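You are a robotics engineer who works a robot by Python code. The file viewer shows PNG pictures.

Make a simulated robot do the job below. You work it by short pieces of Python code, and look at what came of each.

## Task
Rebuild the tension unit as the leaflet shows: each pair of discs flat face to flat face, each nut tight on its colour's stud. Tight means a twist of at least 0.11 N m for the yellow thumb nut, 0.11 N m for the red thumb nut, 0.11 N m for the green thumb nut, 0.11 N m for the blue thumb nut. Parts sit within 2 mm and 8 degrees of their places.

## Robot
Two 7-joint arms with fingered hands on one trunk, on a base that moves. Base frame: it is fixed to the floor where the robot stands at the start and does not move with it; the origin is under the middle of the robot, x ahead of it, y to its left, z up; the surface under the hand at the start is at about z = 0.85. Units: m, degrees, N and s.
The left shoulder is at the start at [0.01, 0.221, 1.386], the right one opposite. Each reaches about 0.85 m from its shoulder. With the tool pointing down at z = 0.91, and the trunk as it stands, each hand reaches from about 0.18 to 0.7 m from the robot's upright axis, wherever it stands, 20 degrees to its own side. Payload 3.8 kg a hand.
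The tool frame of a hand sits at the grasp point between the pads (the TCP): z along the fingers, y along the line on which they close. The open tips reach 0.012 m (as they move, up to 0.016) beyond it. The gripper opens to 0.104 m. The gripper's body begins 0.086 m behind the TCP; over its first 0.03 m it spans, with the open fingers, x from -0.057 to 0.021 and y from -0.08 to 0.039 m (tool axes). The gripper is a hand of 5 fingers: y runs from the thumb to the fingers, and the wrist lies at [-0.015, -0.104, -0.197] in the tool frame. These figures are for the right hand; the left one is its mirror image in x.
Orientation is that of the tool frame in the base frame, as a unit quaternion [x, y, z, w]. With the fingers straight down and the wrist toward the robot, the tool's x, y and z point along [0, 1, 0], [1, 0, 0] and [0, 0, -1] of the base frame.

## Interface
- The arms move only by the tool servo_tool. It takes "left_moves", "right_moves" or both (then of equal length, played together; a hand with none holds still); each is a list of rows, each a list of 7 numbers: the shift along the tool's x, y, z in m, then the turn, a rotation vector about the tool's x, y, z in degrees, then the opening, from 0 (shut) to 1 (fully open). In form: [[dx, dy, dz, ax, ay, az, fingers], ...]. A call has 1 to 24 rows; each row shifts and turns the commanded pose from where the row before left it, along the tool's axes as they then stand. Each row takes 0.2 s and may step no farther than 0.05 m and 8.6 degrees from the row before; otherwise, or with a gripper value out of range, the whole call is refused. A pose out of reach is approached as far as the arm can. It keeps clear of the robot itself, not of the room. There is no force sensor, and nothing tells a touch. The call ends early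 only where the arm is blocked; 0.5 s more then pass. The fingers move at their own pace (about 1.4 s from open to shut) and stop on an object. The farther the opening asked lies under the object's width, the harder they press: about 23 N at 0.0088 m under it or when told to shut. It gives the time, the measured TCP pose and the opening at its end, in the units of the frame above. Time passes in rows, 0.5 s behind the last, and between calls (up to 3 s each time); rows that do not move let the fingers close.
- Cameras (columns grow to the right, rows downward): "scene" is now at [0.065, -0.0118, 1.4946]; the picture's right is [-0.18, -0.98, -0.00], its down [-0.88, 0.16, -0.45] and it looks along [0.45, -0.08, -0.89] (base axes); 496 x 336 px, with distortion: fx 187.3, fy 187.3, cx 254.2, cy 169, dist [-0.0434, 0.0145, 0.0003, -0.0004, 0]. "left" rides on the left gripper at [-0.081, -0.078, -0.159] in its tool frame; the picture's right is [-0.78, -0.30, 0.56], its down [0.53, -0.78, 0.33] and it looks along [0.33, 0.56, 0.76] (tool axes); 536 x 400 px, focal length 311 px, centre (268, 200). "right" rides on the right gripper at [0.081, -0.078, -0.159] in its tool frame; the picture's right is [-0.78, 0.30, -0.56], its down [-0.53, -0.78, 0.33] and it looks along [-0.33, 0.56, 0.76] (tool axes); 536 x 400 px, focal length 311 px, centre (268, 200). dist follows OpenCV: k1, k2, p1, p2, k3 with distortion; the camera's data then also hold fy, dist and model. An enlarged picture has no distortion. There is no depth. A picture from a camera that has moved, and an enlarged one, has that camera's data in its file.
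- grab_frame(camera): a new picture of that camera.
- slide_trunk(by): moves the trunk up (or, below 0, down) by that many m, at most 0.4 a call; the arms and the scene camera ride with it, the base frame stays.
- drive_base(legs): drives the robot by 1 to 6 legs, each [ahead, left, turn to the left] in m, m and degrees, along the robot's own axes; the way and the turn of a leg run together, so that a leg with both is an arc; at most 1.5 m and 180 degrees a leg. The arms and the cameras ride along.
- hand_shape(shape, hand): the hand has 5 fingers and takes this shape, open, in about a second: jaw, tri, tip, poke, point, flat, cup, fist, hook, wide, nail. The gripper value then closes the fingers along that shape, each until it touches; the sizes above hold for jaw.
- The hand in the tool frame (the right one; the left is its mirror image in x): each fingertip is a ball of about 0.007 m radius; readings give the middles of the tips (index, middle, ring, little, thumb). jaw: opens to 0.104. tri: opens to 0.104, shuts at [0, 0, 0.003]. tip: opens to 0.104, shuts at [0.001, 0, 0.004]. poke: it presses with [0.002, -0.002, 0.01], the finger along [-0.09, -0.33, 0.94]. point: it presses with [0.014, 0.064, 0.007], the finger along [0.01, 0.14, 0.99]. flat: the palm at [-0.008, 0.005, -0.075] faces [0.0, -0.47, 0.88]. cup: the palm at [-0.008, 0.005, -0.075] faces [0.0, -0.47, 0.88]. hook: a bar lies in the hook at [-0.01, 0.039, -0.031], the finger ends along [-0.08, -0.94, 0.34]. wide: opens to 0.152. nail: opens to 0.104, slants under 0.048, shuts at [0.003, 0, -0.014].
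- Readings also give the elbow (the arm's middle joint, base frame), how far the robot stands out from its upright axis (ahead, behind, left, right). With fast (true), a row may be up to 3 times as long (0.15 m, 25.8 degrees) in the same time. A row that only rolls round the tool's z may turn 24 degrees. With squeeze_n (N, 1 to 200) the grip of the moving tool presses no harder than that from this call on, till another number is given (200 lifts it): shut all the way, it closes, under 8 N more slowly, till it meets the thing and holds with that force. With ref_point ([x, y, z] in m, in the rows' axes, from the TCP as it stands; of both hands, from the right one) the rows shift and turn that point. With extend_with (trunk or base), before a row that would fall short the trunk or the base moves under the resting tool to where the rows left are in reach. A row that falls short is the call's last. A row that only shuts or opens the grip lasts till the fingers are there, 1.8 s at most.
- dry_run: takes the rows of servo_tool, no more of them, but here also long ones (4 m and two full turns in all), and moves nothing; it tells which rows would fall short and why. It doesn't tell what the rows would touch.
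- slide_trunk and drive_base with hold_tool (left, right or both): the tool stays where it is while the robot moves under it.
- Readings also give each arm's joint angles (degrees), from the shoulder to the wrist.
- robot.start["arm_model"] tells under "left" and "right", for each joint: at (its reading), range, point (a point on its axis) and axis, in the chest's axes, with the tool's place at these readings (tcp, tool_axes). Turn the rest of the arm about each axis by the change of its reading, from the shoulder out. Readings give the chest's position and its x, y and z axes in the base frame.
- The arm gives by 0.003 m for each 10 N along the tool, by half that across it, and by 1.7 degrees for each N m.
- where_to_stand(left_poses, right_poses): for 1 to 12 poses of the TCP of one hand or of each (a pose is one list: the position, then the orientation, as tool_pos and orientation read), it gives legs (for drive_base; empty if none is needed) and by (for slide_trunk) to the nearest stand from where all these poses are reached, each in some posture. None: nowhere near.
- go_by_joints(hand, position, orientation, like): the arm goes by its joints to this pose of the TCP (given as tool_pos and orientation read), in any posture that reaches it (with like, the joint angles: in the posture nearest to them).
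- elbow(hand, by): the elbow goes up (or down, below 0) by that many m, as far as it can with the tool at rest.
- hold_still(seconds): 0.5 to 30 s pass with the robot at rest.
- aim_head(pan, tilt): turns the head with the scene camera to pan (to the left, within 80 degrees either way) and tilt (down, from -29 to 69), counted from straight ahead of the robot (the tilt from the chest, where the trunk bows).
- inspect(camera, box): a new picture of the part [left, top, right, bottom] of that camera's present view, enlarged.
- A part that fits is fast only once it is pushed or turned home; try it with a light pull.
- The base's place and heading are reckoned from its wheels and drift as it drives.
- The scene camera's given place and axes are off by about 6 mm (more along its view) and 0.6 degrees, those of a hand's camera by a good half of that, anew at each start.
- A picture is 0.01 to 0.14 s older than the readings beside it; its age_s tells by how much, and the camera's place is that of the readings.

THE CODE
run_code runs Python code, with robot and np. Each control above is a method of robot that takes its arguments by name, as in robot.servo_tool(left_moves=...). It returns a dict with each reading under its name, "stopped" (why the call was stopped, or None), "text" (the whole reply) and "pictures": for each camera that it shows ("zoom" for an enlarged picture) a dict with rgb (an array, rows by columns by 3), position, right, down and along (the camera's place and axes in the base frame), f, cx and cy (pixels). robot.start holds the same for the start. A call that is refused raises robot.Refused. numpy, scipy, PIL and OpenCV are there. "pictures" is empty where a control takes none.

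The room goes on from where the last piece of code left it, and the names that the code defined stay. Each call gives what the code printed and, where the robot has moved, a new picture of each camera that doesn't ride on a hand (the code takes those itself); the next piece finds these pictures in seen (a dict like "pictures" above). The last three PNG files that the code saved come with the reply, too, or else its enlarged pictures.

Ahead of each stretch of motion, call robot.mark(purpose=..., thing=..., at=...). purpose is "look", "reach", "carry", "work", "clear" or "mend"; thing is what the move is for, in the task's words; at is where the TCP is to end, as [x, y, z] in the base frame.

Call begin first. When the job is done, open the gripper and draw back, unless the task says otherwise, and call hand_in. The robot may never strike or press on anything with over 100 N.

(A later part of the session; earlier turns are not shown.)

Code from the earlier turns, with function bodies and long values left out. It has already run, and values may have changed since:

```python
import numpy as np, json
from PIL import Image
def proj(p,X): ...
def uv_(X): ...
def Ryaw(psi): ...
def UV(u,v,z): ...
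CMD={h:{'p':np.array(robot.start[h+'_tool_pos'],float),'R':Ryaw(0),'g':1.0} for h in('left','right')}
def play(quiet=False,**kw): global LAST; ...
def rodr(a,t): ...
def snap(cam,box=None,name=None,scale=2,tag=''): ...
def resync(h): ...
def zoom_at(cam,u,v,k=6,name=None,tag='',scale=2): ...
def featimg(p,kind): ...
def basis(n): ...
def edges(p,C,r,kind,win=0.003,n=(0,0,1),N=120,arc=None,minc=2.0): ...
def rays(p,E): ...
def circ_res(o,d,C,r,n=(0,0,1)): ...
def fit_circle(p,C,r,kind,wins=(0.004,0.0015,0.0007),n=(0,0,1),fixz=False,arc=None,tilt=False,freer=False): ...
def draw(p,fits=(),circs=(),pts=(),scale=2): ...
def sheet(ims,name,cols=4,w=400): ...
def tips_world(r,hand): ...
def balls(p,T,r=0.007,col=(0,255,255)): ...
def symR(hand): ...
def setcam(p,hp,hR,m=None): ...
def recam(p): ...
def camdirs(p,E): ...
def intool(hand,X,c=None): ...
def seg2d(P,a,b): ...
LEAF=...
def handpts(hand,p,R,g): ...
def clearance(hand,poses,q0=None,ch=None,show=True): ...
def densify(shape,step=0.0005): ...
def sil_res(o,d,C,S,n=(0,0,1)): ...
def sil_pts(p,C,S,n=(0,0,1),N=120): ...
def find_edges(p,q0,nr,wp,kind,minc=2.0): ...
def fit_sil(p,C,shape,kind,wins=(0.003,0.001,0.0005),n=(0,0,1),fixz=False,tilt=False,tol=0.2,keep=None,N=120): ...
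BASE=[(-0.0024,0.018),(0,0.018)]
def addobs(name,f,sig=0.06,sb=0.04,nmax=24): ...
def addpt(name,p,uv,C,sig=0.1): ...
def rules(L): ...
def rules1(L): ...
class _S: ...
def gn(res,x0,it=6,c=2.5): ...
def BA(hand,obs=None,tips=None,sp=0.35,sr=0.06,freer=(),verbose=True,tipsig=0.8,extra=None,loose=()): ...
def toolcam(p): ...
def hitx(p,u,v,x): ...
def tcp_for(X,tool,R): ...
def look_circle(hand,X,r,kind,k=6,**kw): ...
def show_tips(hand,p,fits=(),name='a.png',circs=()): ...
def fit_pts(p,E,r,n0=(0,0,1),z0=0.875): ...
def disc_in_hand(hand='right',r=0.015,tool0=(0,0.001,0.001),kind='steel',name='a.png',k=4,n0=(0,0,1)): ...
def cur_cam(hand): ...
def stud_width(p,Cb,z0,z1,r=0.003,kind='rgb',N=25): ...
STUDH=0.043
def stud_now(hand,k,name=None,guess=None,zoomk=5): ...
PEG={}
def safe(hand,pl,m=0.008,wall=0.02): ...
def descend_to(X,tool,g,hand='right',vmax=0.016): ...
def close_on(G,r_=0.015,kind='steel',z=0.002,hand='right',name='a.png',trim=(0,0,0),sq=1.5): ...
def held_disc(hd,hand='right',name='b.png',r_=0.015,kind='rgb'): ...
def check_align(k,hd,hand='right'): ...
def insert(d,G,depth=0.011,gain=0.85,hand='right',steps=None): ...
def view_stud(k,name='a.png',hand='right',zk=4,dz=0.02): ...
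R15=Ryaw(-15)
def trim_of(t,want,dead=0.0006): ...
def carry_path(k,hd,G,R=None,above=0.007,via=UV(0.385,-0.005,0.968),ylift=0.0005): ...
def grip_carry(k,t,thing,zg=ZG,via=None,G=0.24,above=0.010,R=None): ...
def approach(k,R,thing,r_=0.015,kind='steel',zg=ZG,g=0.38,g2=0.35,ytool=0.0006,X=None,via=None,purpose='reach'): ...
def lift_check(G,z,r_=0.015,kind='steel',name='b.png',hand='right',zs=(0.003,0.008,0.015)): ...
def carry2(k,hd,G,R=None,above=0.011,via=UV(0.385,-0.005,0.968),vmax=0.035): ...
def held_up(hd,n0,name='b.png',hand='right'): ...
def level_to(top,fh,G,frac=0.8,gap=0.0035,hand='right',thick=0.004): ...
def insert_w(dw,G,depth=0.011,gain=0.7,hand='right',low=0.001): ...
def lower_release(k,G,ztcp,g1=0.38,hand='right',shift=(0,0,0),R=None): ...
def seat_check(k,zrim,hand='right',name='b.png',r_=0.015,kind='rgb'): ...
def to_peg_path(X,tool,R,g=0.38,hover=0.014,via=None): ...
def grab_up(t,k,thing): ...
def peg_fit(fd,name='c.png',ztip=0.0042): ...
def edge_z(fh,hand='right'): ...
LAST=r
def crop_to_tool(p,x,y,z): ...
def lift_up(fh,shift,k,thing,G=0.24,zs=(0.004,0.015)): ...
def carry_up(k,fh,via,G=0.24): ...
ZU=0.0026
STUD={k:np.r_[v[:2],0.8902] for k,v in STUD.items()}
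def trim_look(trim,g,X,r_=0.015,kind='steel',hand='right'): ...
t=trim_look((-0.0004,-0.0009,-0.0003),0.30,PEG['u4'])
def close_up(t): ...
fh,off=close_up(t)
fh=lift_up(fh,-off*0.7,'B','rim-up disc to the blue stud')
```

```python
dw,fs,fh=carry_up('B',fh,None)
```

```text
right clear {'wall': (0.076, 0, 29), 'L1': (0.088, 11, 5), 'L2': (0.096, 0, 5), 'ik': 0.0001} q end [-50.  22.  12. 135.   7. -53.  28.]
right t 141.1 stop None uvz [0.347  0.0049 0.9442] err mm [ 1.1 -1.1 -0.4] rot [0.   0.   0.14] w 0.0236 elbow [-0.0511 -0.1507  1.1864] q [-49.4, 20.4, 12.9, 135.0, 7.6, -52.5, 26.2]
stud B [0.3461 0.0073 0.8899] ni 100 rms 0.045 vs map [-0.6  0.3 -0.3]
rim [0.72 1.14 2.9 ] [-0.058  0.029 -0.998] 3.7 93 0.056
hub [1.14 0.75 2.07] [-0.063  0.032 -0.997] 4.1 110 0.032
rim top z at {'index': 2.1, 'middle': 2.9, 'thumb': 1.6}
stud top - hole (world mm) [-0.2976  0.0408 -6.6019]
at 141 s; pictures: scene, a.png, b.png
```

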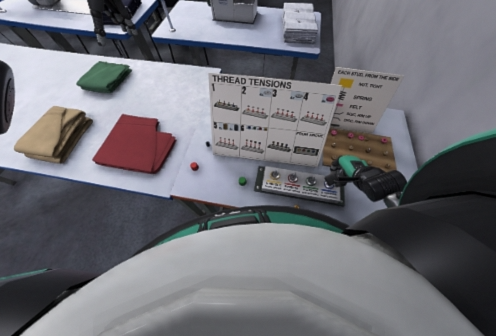

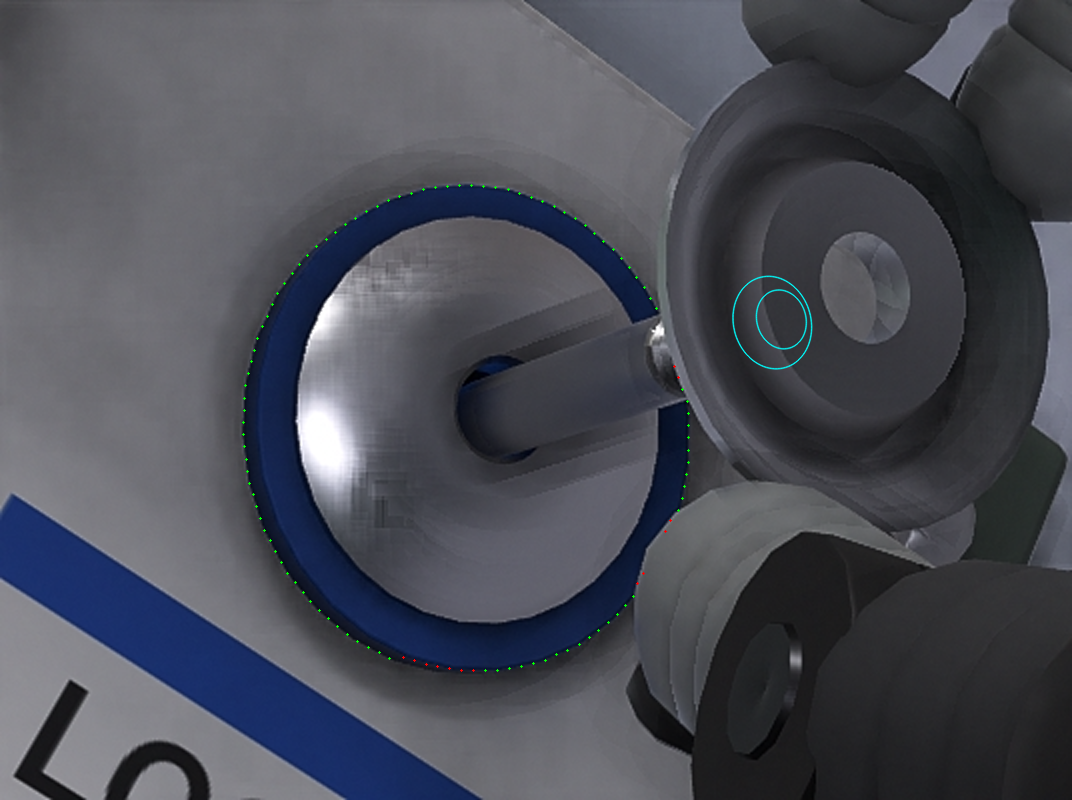

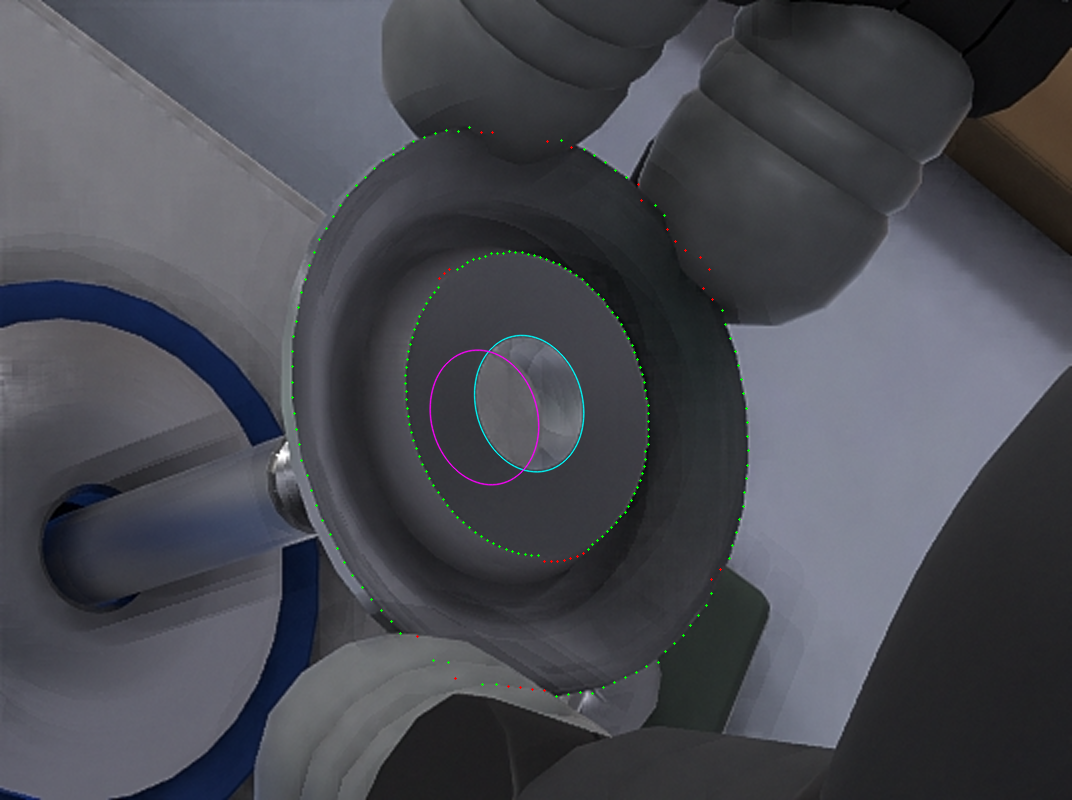

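```python
insert_w(dw,0.24,gain=0.6); view_stud('B')
```

```text
right t 142.4 stop None uvz [0.3464 0.0048 0.9275] err mm [ 0.7 -1.1 -0.5] rot [ 0.16 -0.02  0.14] w 0.0236 elbow [-0.0517 -0.15    1.1866] q [-48.9, 20.5, 11.5, 132.1, 6.3, -50.0, 27.0]
at 142 s; pictures: scene, a.png
```

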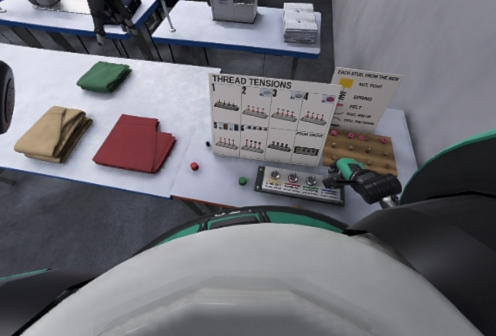

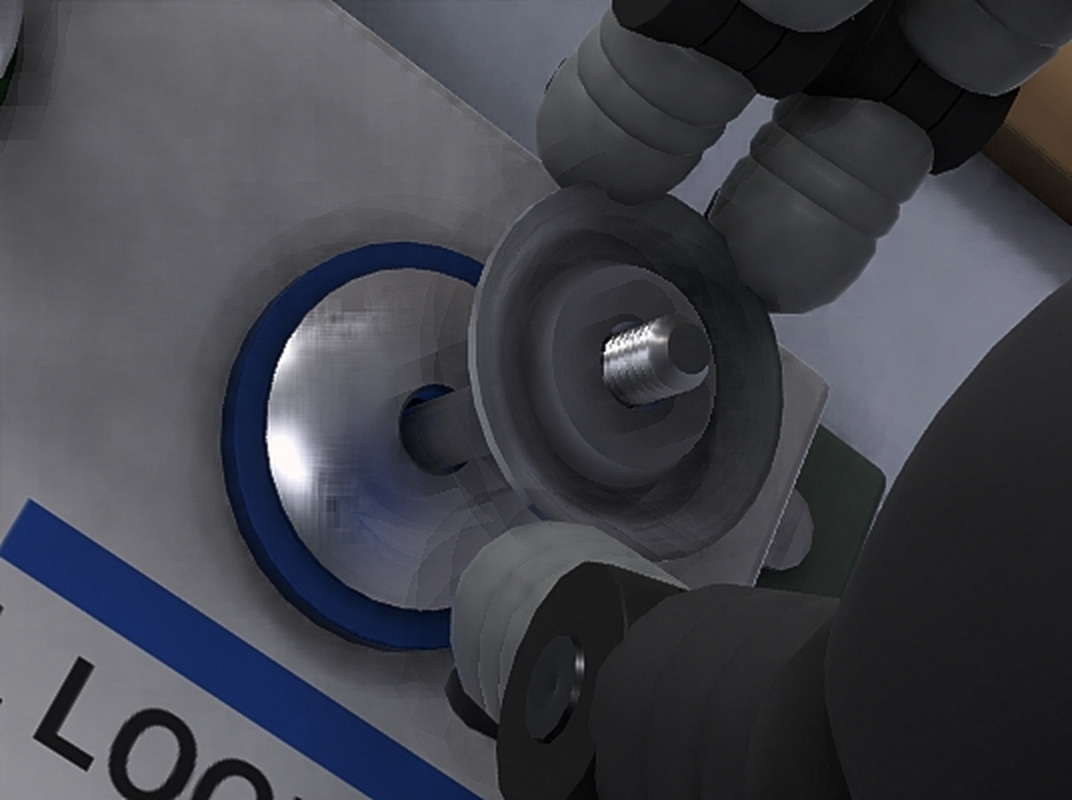

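```python
lower_release('B',0.24,0.020); seat_check('B',0.008)
print(LEAF)
print({k:uv_(v) for k,v in PEG.items()})
```

```text
right t 144.3 stop None uvz [0.3467 0.0065 0.9118] err mm [1.  0.6 1.6] rot [ 0.07 -0.09  0.14] w 0.0367 elbow [-0.052  -0.1452  1.1805] q [-47.7, 19.9, 10.2, 128.9, 5.1, -47.7, 26.8]
base [0.3455 0.0069 0.8894] 72 part rel mm [-0.26  0.44  8.46] n [-0.014  0.023  1.   ] 108
{'L1': (array([0.42, 0.85]), array([0.567, 1.113]), 0.045, 0.468), 'L2': (array([0.637, 0.85 ]), array([0.755, 1.06 ]), -0.192, 0.055)}
{'d1': array([ 0.4758, -0.0208,  0.8716]), 'u1': array([ 0.5366, -0.0208,  0.8733]), 'd2': array([ 0.4756, -0.0908,  0.8716]), 'u2': array([ 0.5364, -0.0908,  0.8733]), 'd3': array([ 0.4754, -0.1608,  0.8716]), 'u3': array([ 0.5362, -0.1608,  0.8733]), 'd4': array([ 0.4752, -0.2308,  0.8716]), 'u4': array([ 0.536 , -0.2308,  0.8733])}
at 144 s; pictures: scene, b.png
```

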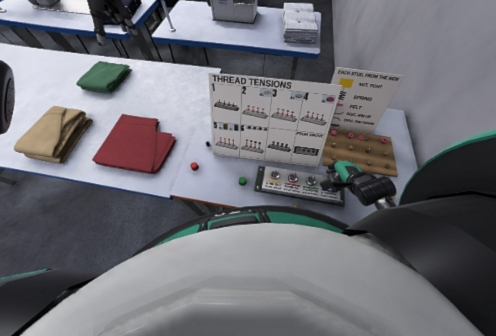

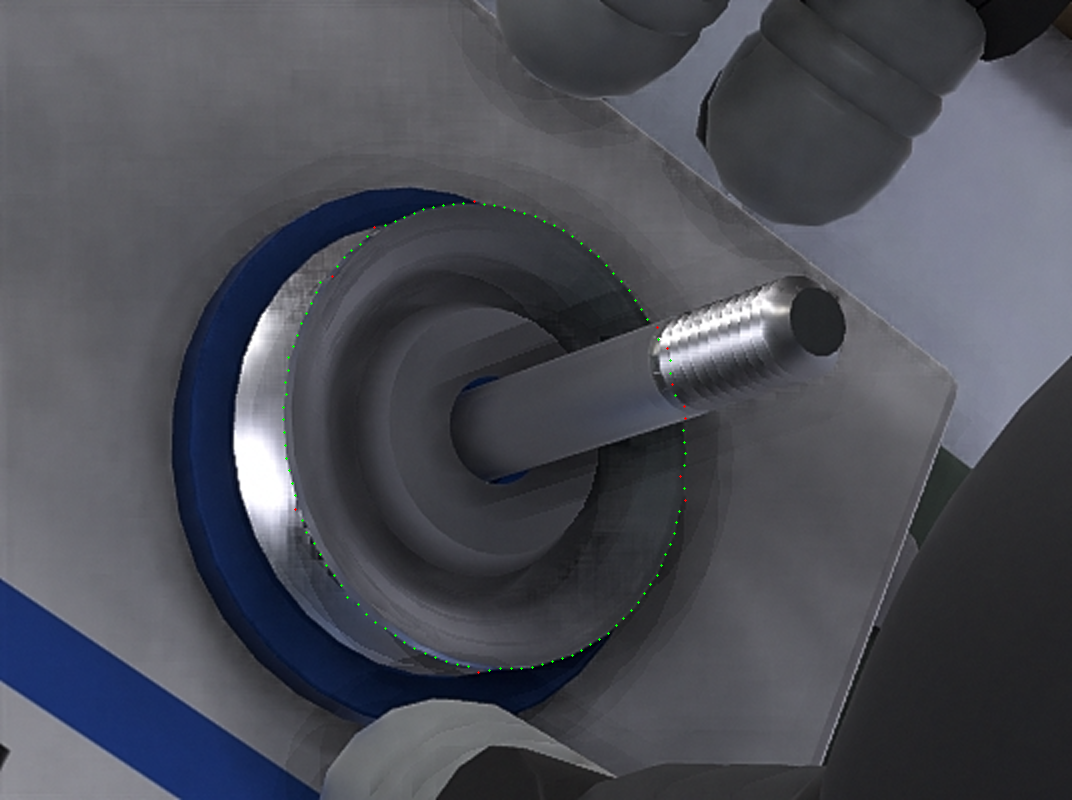

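```python
p=snap('scene',[318,112,402,168],'a.png')
p2=snap('scene',[205,70,340,165],'b.png')
p3=snap('right',None,'c.png')
```

```text
at 144 s; pictures: a.png, b.png, c.png
```

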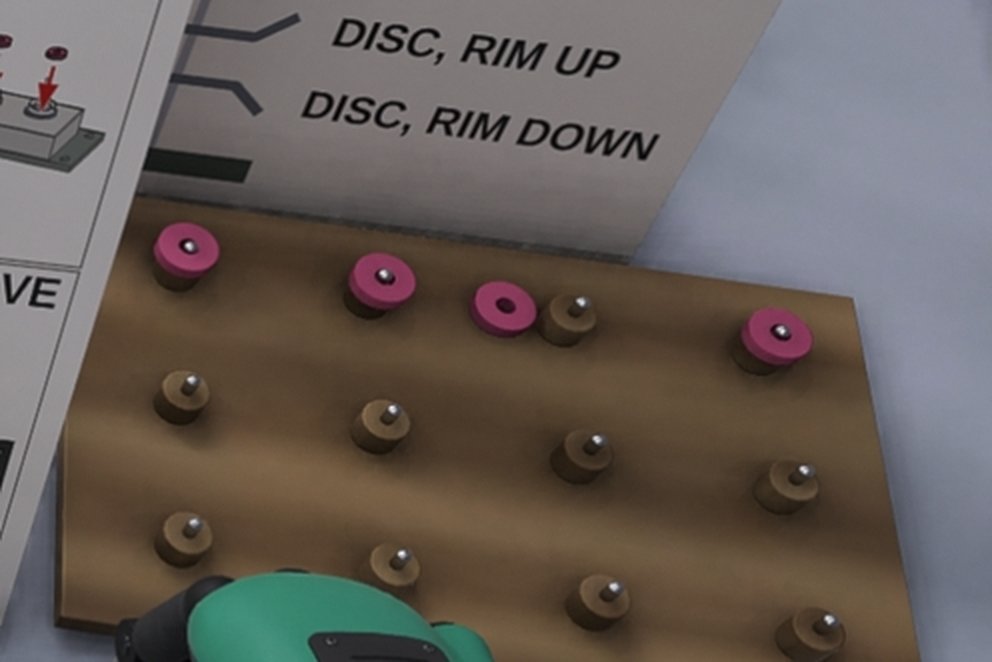

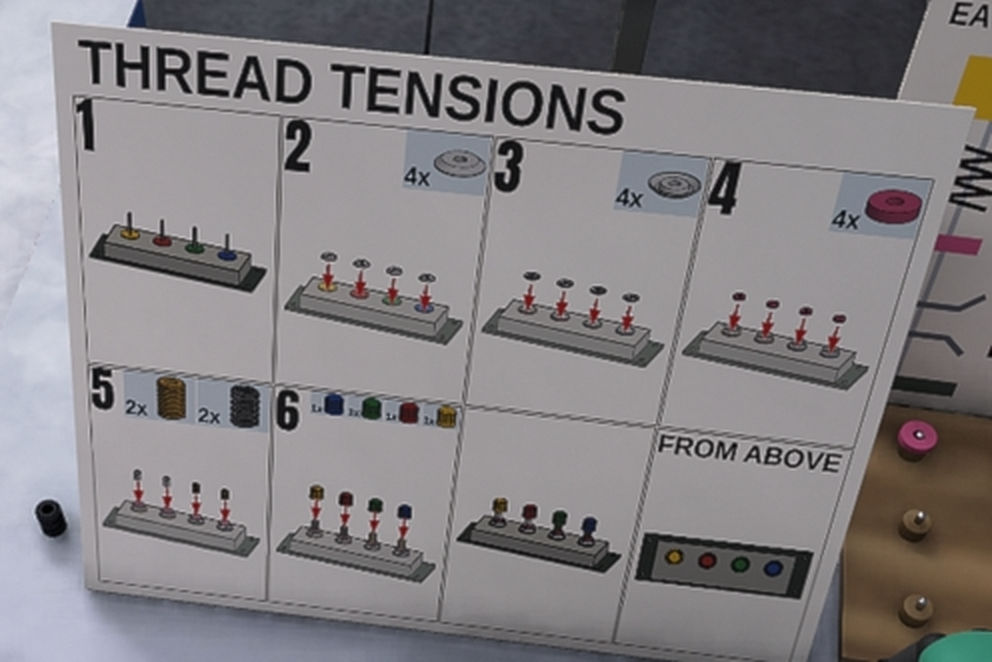

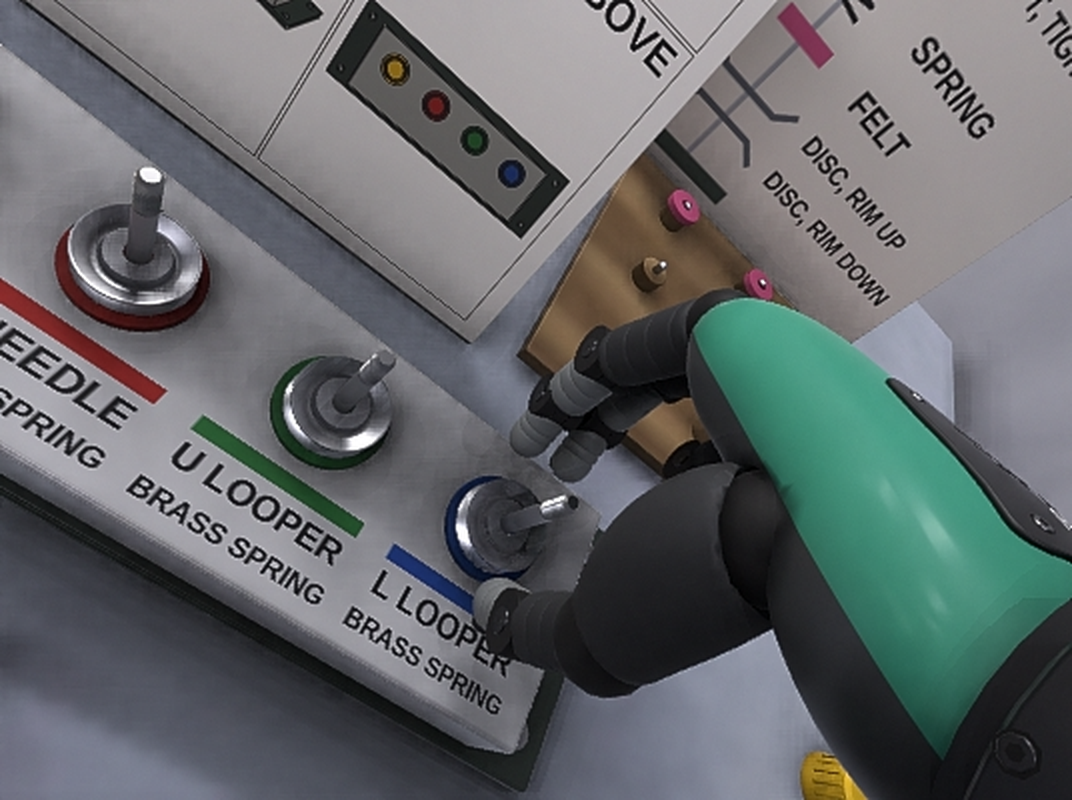

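```python
p=snap('scene',[213,118,263,152],'a.png')
p2=snap('scene',[252,160,342,220],'b.png')
```

```text
at 144 s; pictures: a.png, b.png
```

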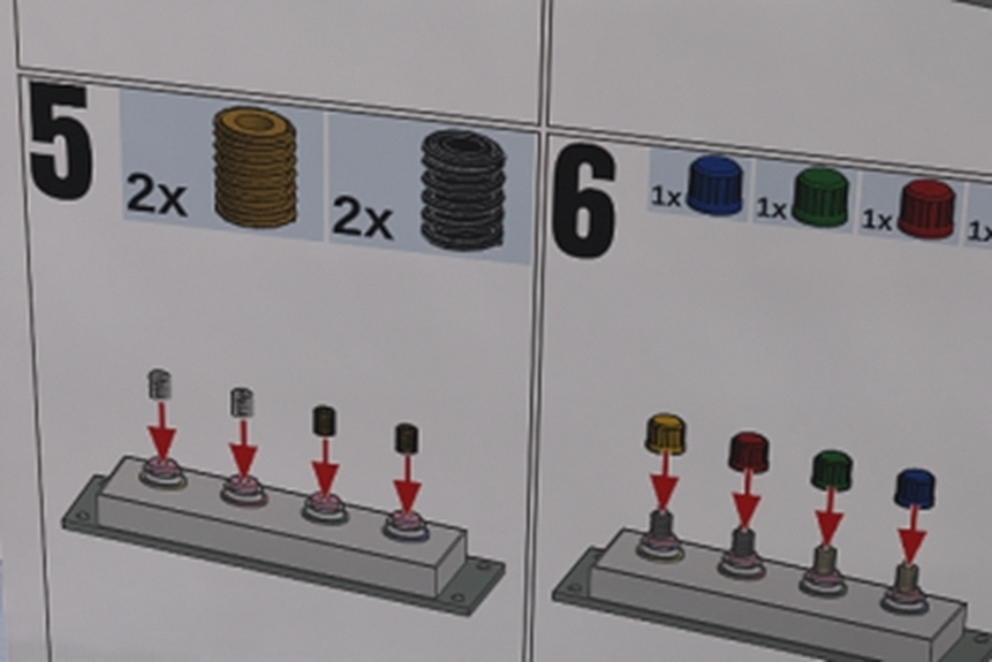

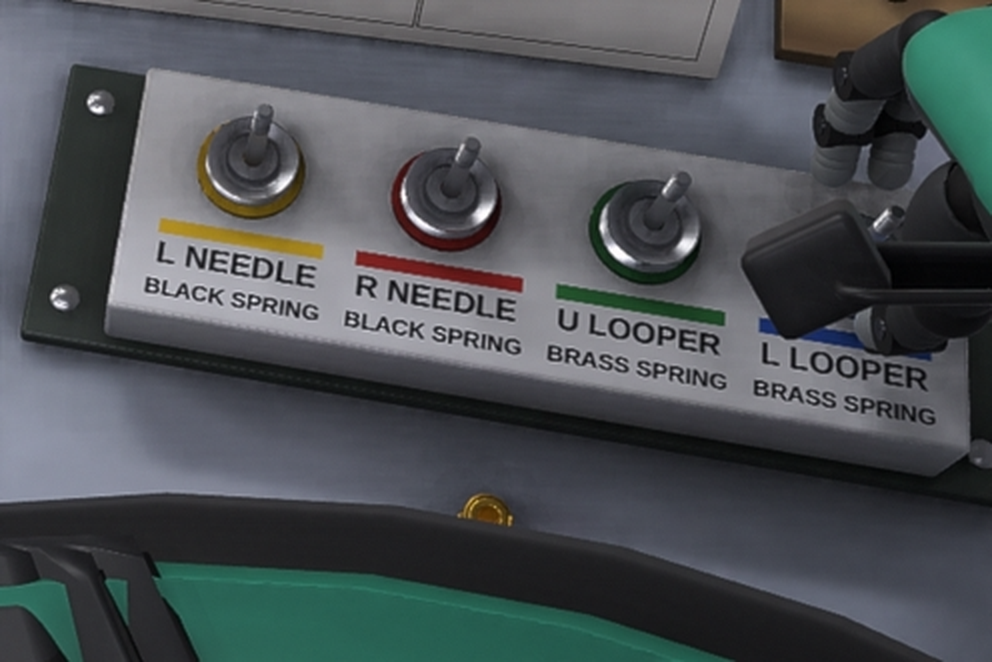

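```python
FELT={'f1':UV(0.5976,-0.0208,0.8735),'f2':UV(0.5974,-0.0908,0.8735),'f3':UV(0.601,-0.140,0.863),'f4':UV(0.597,-0.2308,0.8735)}
for k in FELT:
    for psi in (-30,-20,-15,-10,0,10,20,25):
        pl,gp=to_peg_path(FELT[k],(0,0.0006,0.001),Ryaw(psi),g=0.31,hover=0.0)
        print(k,psi,end=' '); clearance('right',pl)
```

```text
f1 -30 right clear {'wall': (0.162, 1, 38), 'L1': (-0.03, 11, 26), 'L2': (0.015, 11, 5), 'ik': 0} q end [  4.  25.   2.  80.   7. -52.  31.]
f1 -20 right clear {'wall': (0.159, 2, 38), 'L1': (-0.016, 11, 26), 'L2': (0.016, 11, 1), 'ik': 0} q end [  4.  30.  -0.  79.  18. -48.  20.]
f1 -15 right clear {'wall': (0.156, 3, 38), 'L1': (-0.01, 11, 26), 'L2': (0.016, 11, 1), 'ik': 0} q end [  4.  32.  -2.  78.  24. -46.  14.]
f1 -10 right clear {'wall': (0.15, 4, 38), 'L1': (-0.004, 11, 26), 'L2': (0.015, 11, 1), 'ik': 0} q end [  4.  35.  -3.  77.  31. -44.   8.]
f1 0 right clear {'wall': (0.137, 5, 38), 'L1': (0.008, 11, 26), 'L2': (0.015, 11, 1), 'ik': 0.0001} q end [  5.  39.  -7.  74.  45. -42.  -7.]
f1 10 right clear {'wall': (0.122, 5, 38), 'L1': (0.021, 4, 6), 'L2': (0.016, 11, 0), 'ik': 0.0001} q end [  8.  42. -11.  70.  59. -41. -23.]
f1 20 right clear {'wall': (0.109, 5, 38), 'L1': (0.018, 4, 6), 'L2': (0.017, 11, 0), 'ik': 0.0002} q end [ 12.  44. -15.  65.  72. -43. -41.]
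f1 25 right clear {'wall': (0.103, 5, 38), 'L1': (0.017, 4, 6), 'L2': (0.017, 11, 0), 'ik': 0.0002} q end [ 14.  44. -16.  62.  77. -45. -49.]
f2 -30 right clear {'wall': (0.158, 2, 38), 'L1': (0.007, 10, 26), 'L2': (0.015, 11, 5), 'ik': 0} q end [  1.  31.   6.  77.  17. -48.  24.]
f2 -20 right clear {'wall': (0.147, 5, 38), 'L1': (0.023, 11, 26), 'L2': (0.016, 11, 1), 'ik': 0} q end [  1.  36.   3.  75.  29. -44.  12.]
f2 -15 right clear {'wall': (0.139, 5, 38), 'L1': (0.032, 11, 26), 'L2': (0.016, 11, 1), 'ik': 0.0001} q end [  1.  39.   1.  74.  36. -42.   6.]
f2 -10 right clear {'wall': (0.131, 5, 38), 'L1': (0.042, 10, 26), 'L2': (0.015, 11, 1), 'ik': 0.0001} q end [  1.  41.  -1.  72.  44. -40.  -2.]
f2 0 right clear {'wall': (0.115, 6, 38), 'L1': (0.053, 3, 5), 'L2': (0.015, 11, 1), 'ik': 0.0001} q end [  3.  45.  -5.  68.  59. -39. -19.]
f2 10 right clear {'wall': (0.101, 6, 38), 'L1': (0.052, 4, 6), 'L2': (0.016, 11, 0), 'ik': 0.0002} q end [  7.  47.  -9.  63.  73. -40. -37.]
f2 20 right clear {'wall': (0.09, 5, 38), 'L1': (0.049, 4, 6), 'L2': (0.017, 11, 0), 'ik': 0.0002} q end [ 11.  48. -12.  57.  84. -45. -55.]
f2 25 right clear {'wall': (0.084, 5, 38), 'L1': (0.048, 4, 6), 'L2': (0.018, 11, 0), 'ik': 0.0001} q end [ 14.  47. -13.  54.  87. -48. -63.]
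f3 -30 right clear {'wall': (0.15, 5, 38), 'L1': (0.057, 11, 26), 'L2': (0.007, 12, 5), 'ik': 0} q end [  2.  35.   7.  69.  25. -43.  18.]
f3 -20 right clear {'wall': (0.134, 6, 38), 'L1': (0.067, 3, 5), 'L2': (0.008, 12, 1), 'ik': 0.0001} q end [  2.  40.   3.  67.  39. -39.   4.]
f3 -15 right clear {'wall': (0.125, 6, 38), 'L1': (0.066, 3, 5), 'L2': (0.008, 12, 1), 'ik': 0.0001} q end [  2.  42.   0.  65.  47. -37.  -4.]
f3 -10 right clear {'wall': (0.117, 6, 38), 'L1': (0.066, 3, 5), 'L2': (0.007, 12, 1), 'ik': 0.0001} q end [  3.  44.  -2.  63.  55. -36. -13.]
f3 0 right clear {'wall': (0.103, 7, 38), 'L1': (0.065, 3, 5), 'L2': (0.007, 12, 1), 'ik': 0.0002} q end [  6.  47.  -5.  58.  71. -37. -33.]
f3 10 right clear {'wall': (0.09, 6, 38), 'L1': (0.064, 3, 5), 'L2': (0.008, 12, 0), 'ik': 0.0002} q end [ 11.  47.  -8.  51.  83. -42. -52.]
f3 20 right clear {'wall': (0.079, 6, 38), 'L1': (0.063, 3, 5), 'L2': (0.009, 12, 0), 'ik': 0.0001} q end [ 17.  47. -11.  43.  90. -48. -69.]
f3 25 right clear {'wall': (0.076, 6, 38), 'L1': (0.063, 3, 5), 'L2': (0.009, 12, 0), 'ik': 0.0002} q end [ 22.  46. -12.  37.  92. -52. -77.]
f4 -30 right clear {'wall': (0.092, 13, 12), 'L1': (0.077, 0, 5), 'L2': (0.034, 13, 5), 'ik': 0.0001} q end [  1.  44.   8.  60.  43. -38.   4.]
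f4 -20 right clear {'wall': (0.086, 13, 29), 'L1': (0.077, 0, 5), 'L2': (0.03, 13, 5), 'ik': 0.0002} q end [  2.  48.   4.  55.  60. -35. -15.]
f4 -15 right clear {'wall': (0.077, 13, 29), 'L1': (0.077, 0, 5), 'L2': (0.029, 13, 5), 'ik': 0.0002} q end [  3.  49.   2.  53.  69. -36. -25.]
f4 -10 right clear {'wall': (0.068, 13, 29), 'L1': (0.077, 0, 5), 'L2': (0.028, 13, 5), 'ik': 0.0002} q end [  5.  50.   0.  49.  76. -37. -36.]
f4 0 right clear {'wall': (0.051, 10, 29), 'L1': (0.077, 0, 5), 'L2': (0.027, 13, 5), 'ik': 0.0002} q end [ 12.  50.  -3.  41.  87. -42. -56.]
f4 10 right clear {'wall': (0.036, 13, 29), 'L1': (0.077, 0, 5), 'L2': (0.028, 13, 5), 'ik': 0.0001} q end [ 22.  49.  -7.  28.  94. -50. -75.]
f4 20 right clear {'wall': (0.022, 11, 29), 'L1': (0.077, 0, 5), 'L2': (0.028, 13, 1), 'ik': 0.0066} q end [ 36.  48. -12.  11.  95. -57. -93.]
f4 25 right clear {'wall': (0.016, 11, 29), 'L1': (0.077, 0, 5), 'L2': (0.027, 13, 1), 'ik': 0.0125} q end [ 33.  49. -13.  15.  96. -58. -95.]
at 144 s; pictures: none, as the robot has not moved
```

```python
X=FELT['f2']
pl,gp=to_peg_path(X,(0,0.0006,0.0012),R15,g=0.33,hover=0.016); safe('right',pl)
robot.mark(purpose='reach',thing='felt',at=gp.tolist())
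play(right=pl)
q=proj(cur_cam('right'),X); p=recam(zoom_at('right',*q,6))
Image.fromarray(draw(p,[],circs=[(X,0.011),(X,0.0035),(X-[0,0,0.004],0.011)])).save('a.png')
p2=recam(snap('right',None,'b.png'))
```

```text
right clear {'wall': (0.139, 5, 38), 'L1': (0.035, 11, 26), 'L2': (0.023, 11, 1), 'ik': 0} q end [ -0.  40.   2.  77.  36. -44.   7.]
right t 147.0 stop None uvz [ 0.5989 -0.0921  0.8907] err mm [ 2.1 -1.2  0. ] rot [0.   0.   0.14] w 0.0332 elbow [ 0.1762 -0.1488  1.1579] q [-0.1, 39.3, 2.9, 76.5, 36.4, -44.3, 5.7]
at 147 s; pictures: scene, a.png, b.png
```

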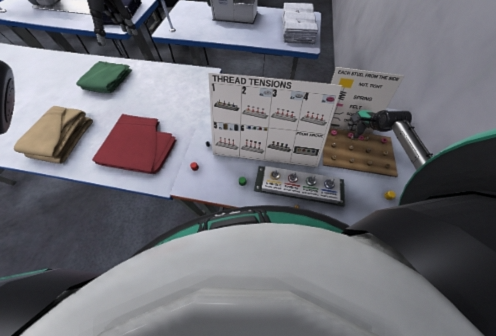

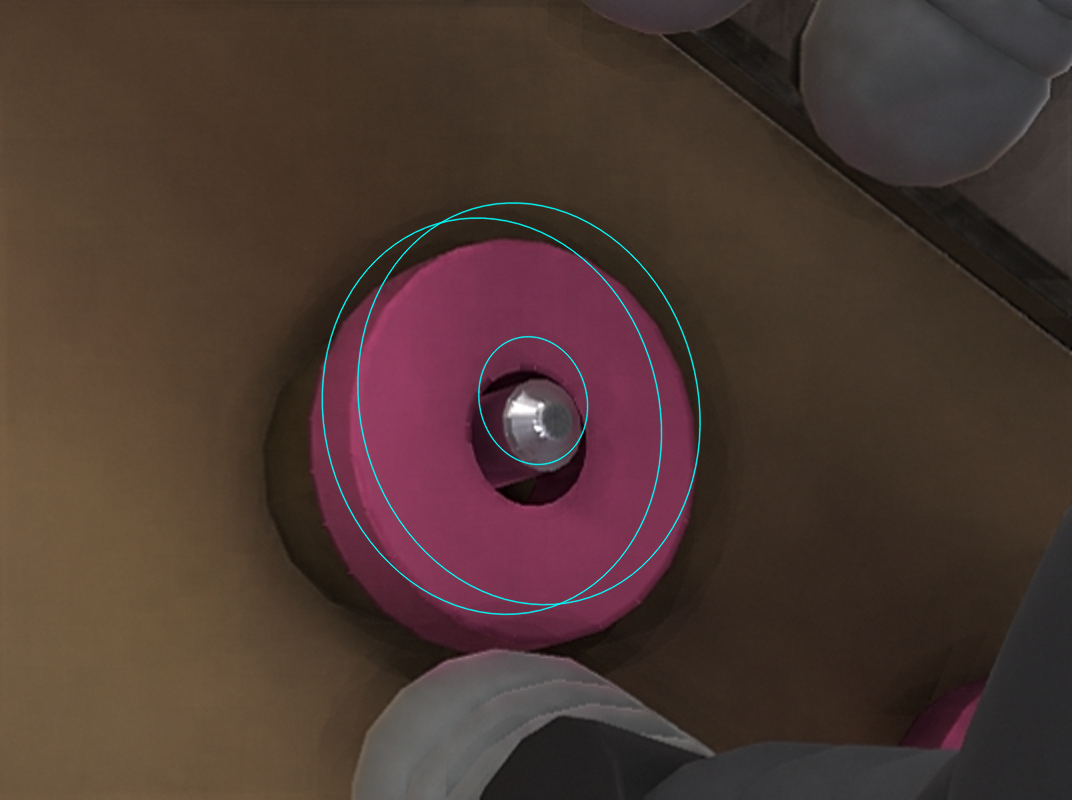

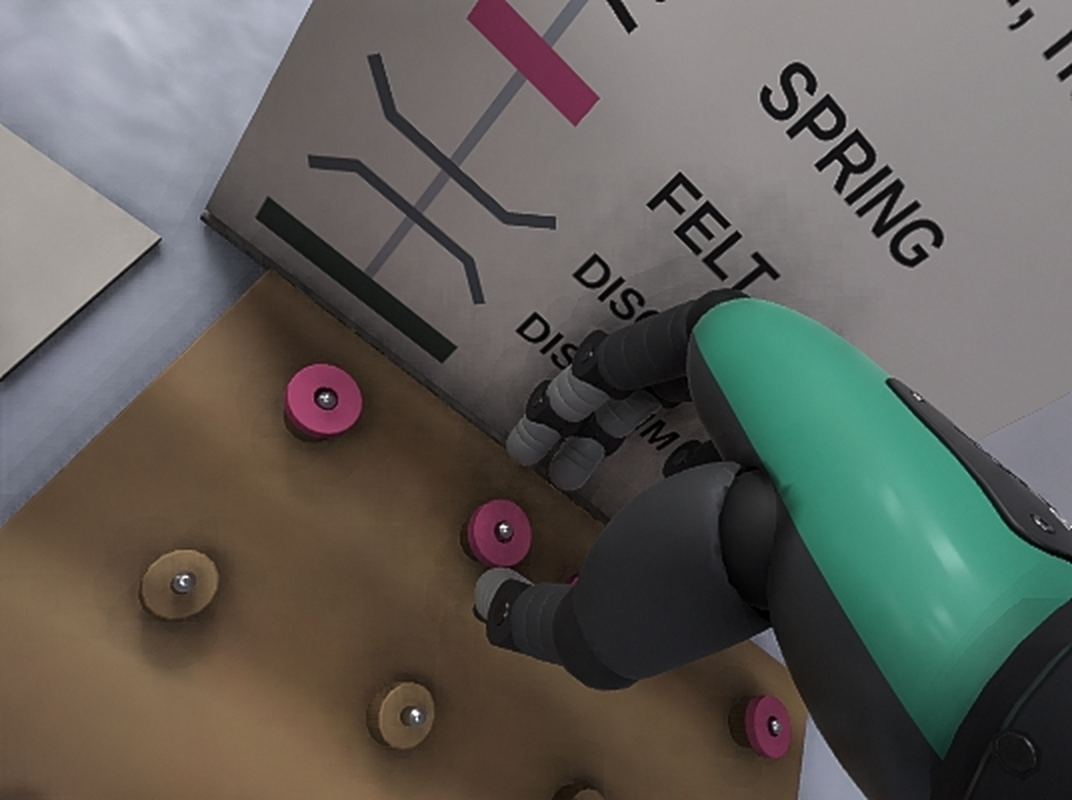

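```python
for h in (0.004,0.0045,0.005,0.0055,0.006):
    for ch in (0,0.0005):
        S=[(0,0.011-ch),(-ch-1e-5,0.011),(-h+ch,0.011),(-h-1e-5,0.011-ch)]
        f=fit_sil(p,X,S,'pink',wins=(0.004,0.001,0.0005))
        print(h,ch,uv_(f['C']),f['ni'],round(f['rms'],3))
print(BASE)
```

```text
0.004 0 [ 0.5942 -0.0904  0.8757] 115 0.088
0.004 0.0005 [ 0.5924 -0.0887  0.8797] 84 0.096
0.0045 0 [ 0.5951 -0.0912  0.8741] 118 0.051
0.0045 0.0005 [ 0.5933 -0.0896  0.878 ] 94 0.09
0.005 0 [ 0.5958 -0.0918  0.8728] 118 0.036
0.005 0.0005 [ 0.5942 -0.0904  0.8762] 115 0.09
0.0055 0 [ 0.5965 -0.0925  0.8714] 118 0.07
0.0055 0.0005 [ 0.595  -0.0912  0.8747] 118 0.052
0.006 0 [ 0.5973 -0.0933  0.8699] 105 0.087
0.006 0.0005 [ 0.5957 -0.0918  0.8734] 118 0.035
[(-0.0024, 0.018), (0, 0.018)]
at 147 s; pictures: none, as the robot has not moved
```

```python
FS=[(-0.005,0.011),(0,0.011)]
def felt_fit(X,hand='right',k=6,tilt=False,n=(0,0,1),wins=(0.004,0.001,0.0005)):
    q=proj(cur_cam(hand),X-[0,0,0.002]); p=recam(zoom_at(hand,*q,k))
    f=fit_sil(p,X,FS,'pink',wins=wins,tilt=tilt,n=n)
    print('felt',uv_(f['C']),'tool mm',(intool(hand,f['C'])*1000).round(2),'n tool',(CMD[hand]['R'].T@f['n']).round(3),f['ni'],round(f['rms'],3)); return f
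f=fit_sil(p,X,FS,'pink',wins=(0.004,0.001,0.0005))
Xt=0.6*f['C']+0.4*X
descend_to(Xt,(0,0.0,0.0012),0.28,vmax=0.01)
f=felt_fit(f['C']); show_tips('right',f['pic'],[f]); print(LAST['right_fingertips'])
```

```text
right t 148.1 stop None uvz [ 0.5962 -0.0915  0.8754] err mm [-0.2 -0.1  1.1] rot [0.   0.   0.14] w 0.0285 elbow [ 0.1764 -0.1449  1.1581] q [0.5, 38.3, 2.0, 73.7, 36.4, -42.0, 4.5]
felt [ 0.597  -0.0915  0.8728] tool mm [-0.17  0.56  1.53] n tool [ 0.  0. -1.] 119 0.037
[[0.009, 0.0222, 0.0041], [-0.009, 0.0217, 0.004], [-0.0251, -0.0076, -0.0553], [-0.0365, -0.0078, -0.0606], [-0.0004, -0.0239, 0.0033]]
at 148 s; pictures: scene, a.png
```

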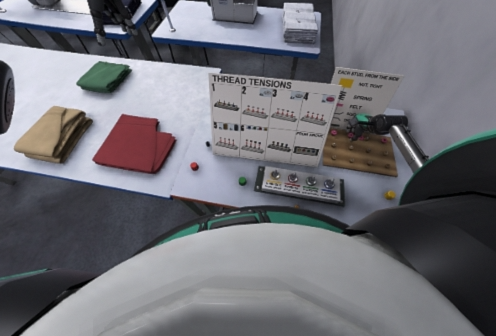

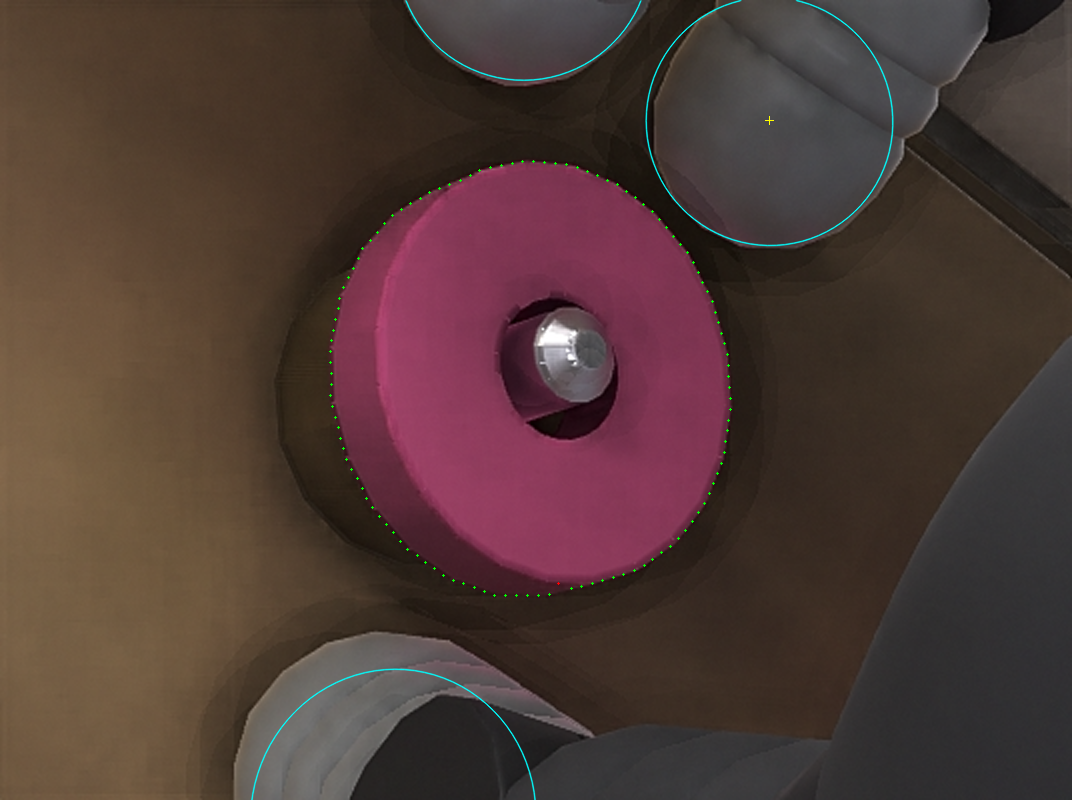

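```python
GF=0.155
def felt_close(G=GF,sq=1.5,hand='right',trim=(0,0,0)):
    R=CMD[hand]['R']; c=CMD[hand]['p']+R@np.array(trim); g0=CMD[hand]['g']
    r=play(**{hand:[(c,R,(g0+G)/2),(c,R,G)]},squeeze_n=sq); print(r[hand+'_fingertips'])
    f=felt_fit(c+R@np.array([0,0.0005,0.0015]),tilt=True,wins=(0.002,0.001,0.0005)); show_tips(hand,f['pic'],[f],circs=[(f['C'],0.0036,f['n'])]); return f
f=felt_close()
```

```text
right t 149.8 stop None uvz [ 0.5962 -0.0915  0.8757] err mm [-0.2 -0.1  1.4] rot [ 0.07 -0.09  0.14] w 0.0176 elbow [ 0.1764 -0.1449  1.1581] q [0.5, 38.3, 2.0, 73.7, 36.4, -42.0, 4.5]
[[0.0091, 0.0159, 0.0041], [-0.0082, 0.016, 0.0036], [-0.0253, -0.0065, -0.0574], [-0.0359, -0.0079, -0.0625], [-0.0005, -0.0161, 0.0032]]
felt [ 0.5982 -0.0916  0.8725] tool mm [-0.36  1.77  1.75] n tool [-0.007  0.007 -1.   ] 97 0.044
at 150 s; pictures: scene, a.png
```

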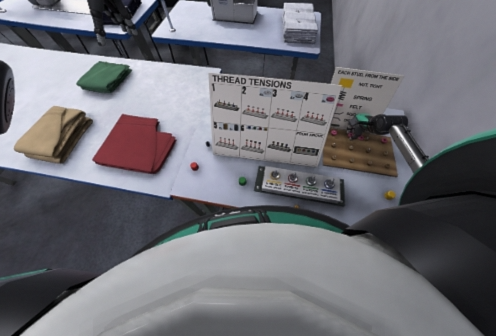

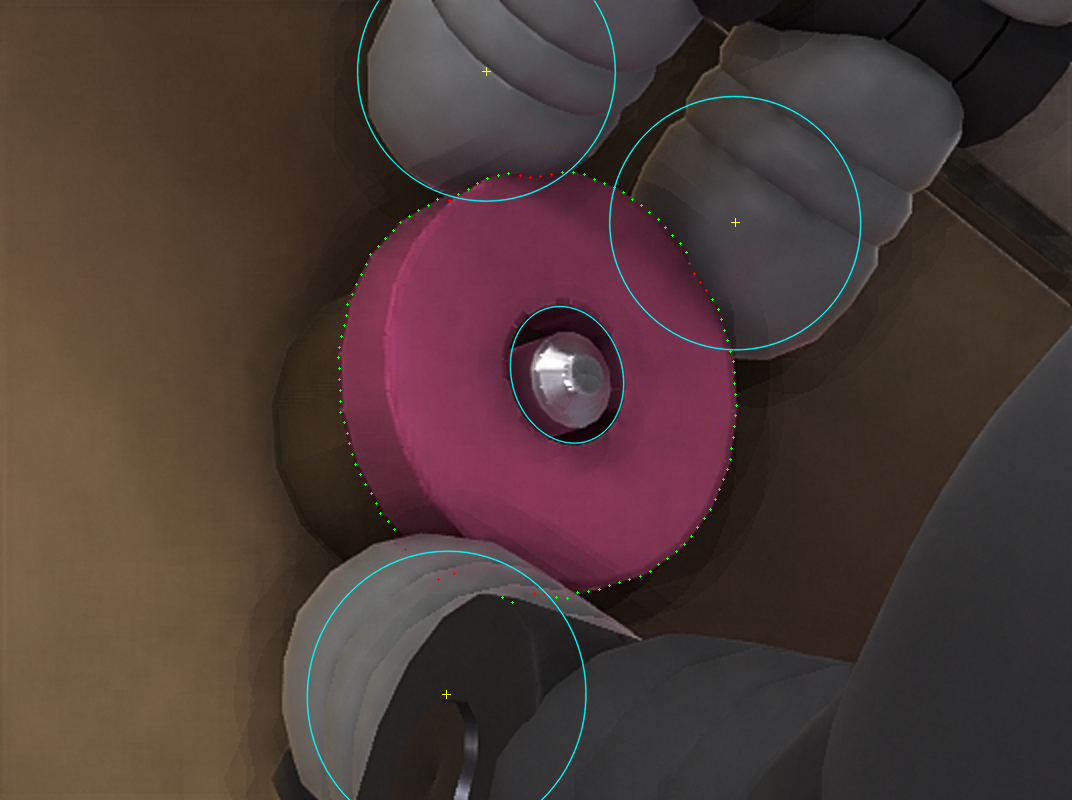

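```python
def felt_lift(f,k,shift=(0,-0.0004,0),G=GF,zs=(0.004,0.014)):
    robot.mark(purpose='carry',thing='felt',at=(STUD[k]+[0,0,0.024]).tolist())
    R=CMD['right']['R']; c=CMD['right']['p']+R@np.array(shift); hd=intool('right',f['C'])
    r=play(right=[(c+[0,0,dz],R,G) for dz in zs]); print(r['right_fingertips'])
    f=felt_fit(CMD['right']['p']+R@hd,tilt=True,wins=(0.002,0.001,0.0005)); show_tips('right',f['pic'],[f],circs=[(f['C'],0.0036,f['n'])]); return f
f=felt_lift(f,'Y')
```

```text
right t 150.7 stop None uvz [ 0.5965 -0.0918  0.8893] err mm [ 0.5 -0.4  1. ] rot [ 0.07 -0.09  0.14] w 0.016 elbow [ 0.1743 -0.1522  1.1587] q [-0.6, 39.2, 3.0, 76.5, 36.3, -43.8, 5.7]
[[0.008, 0.0155, 0.0041], [-0.0083, 0.0156, 0.0038], [-0.0253, -0.0065, -0.0574], [-0.0359, -0.0082, -0.064], [-0.0003, -0.0175, 0.0029]]
felt [ 0.5976 -0.0915  0.886 ] tool mm [-0.2   1.59  2.25] n tool [ 0.022 -0.001 -1.   ] 91 0.05
at 151 s; pictures: scene, a.png
```

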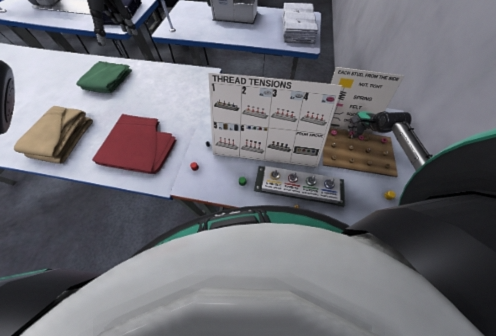

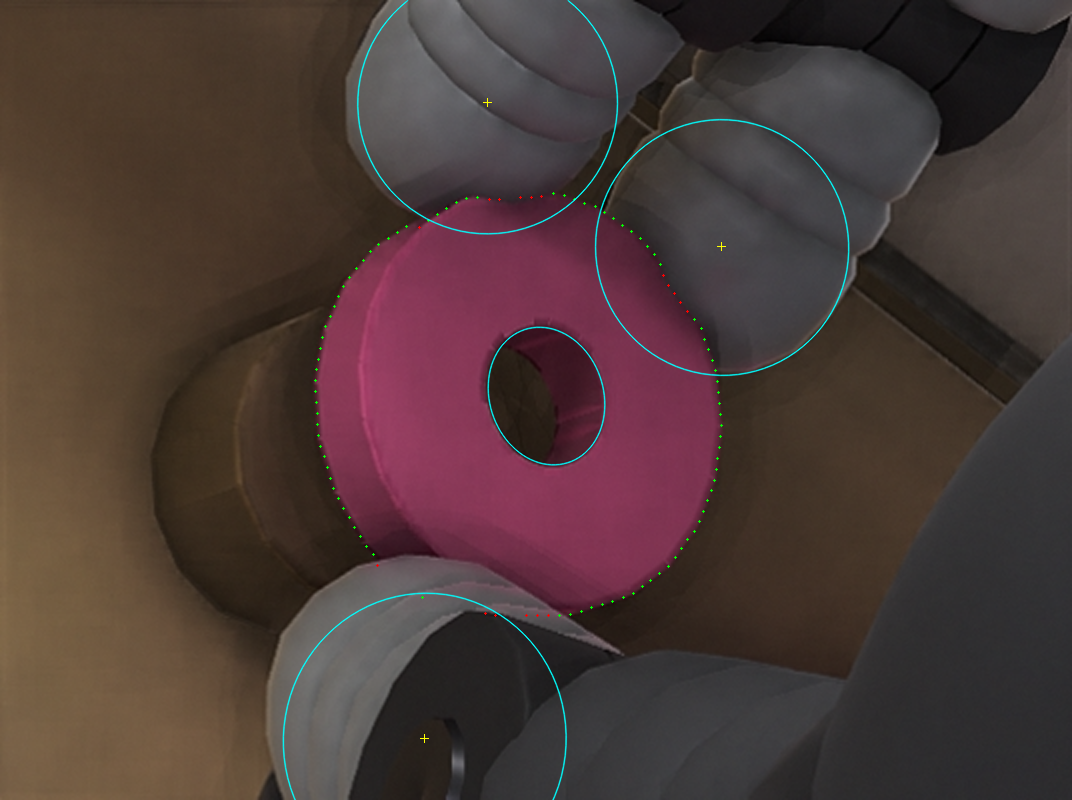

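```python
def felt_carry(k,f,via,G=GF,R=None,hand='right'):
    hd=intool(hand,f['C']); nt=CMD[hand]['R'].T@f['n']
    carry2(k,hd,G,R=R,via=via,above=0.0115,vmax=0.042)
    fs=stud_now(hand,k,'a.png'); c=CMD[hand]
    f=felt_fit(c['p']+c['R']@hd,tilt=True,n=c['R']@nt,wins=(0.002,0.001,0.0005)); show_tips(hand,f['pic'],[f],'b.png',circs=[(f['C'],0.0036,f['n'])])
    dw=fs['C']+[0,0,STUDH]-(f['C']-0.004*f['n']); print('stud top - hole (world mm)',dw*1000); return dw,fs,f
dw,fs,f=felt_carry('Y',f,UV(0.39,-0.005,0.968))
```

```text
right clear {'wall': (0.136, 4, 38), 'L1': (0.04, 0, 26), 'L2': (0.038, 0, 1), 'ik': 0} q end [-24.  11. -23. 127. -24. -73.  42.]
right t 154.2 stop None uvz [0.3444 0.2021 0.9483] err mm [-0.7  0.   1.3] rot [ 0.07 -0.09  0.14] w 0.0152 elbow [ 0.0248 -0.0689  1.1102] q [-22.4, 13.3, -24.6, 127.2, -23.2, -74.0, 44.0]
stud Y [0.3471 0.2008 0.8888] ni 86 rms 0.054 vs map [ 0.4 -1.2 -1.4]
felt [0.3465 0.2018 0.9439] tool mm [-0.36  1.34  3.02] n tool [ 0.003 -0.007 -1.   ] 89 0.039
stud top - hole (world mm) [ 0.2097 -1.1071 -8.175 ]
at 154 s; pictures: scene, a.png, b.png
```

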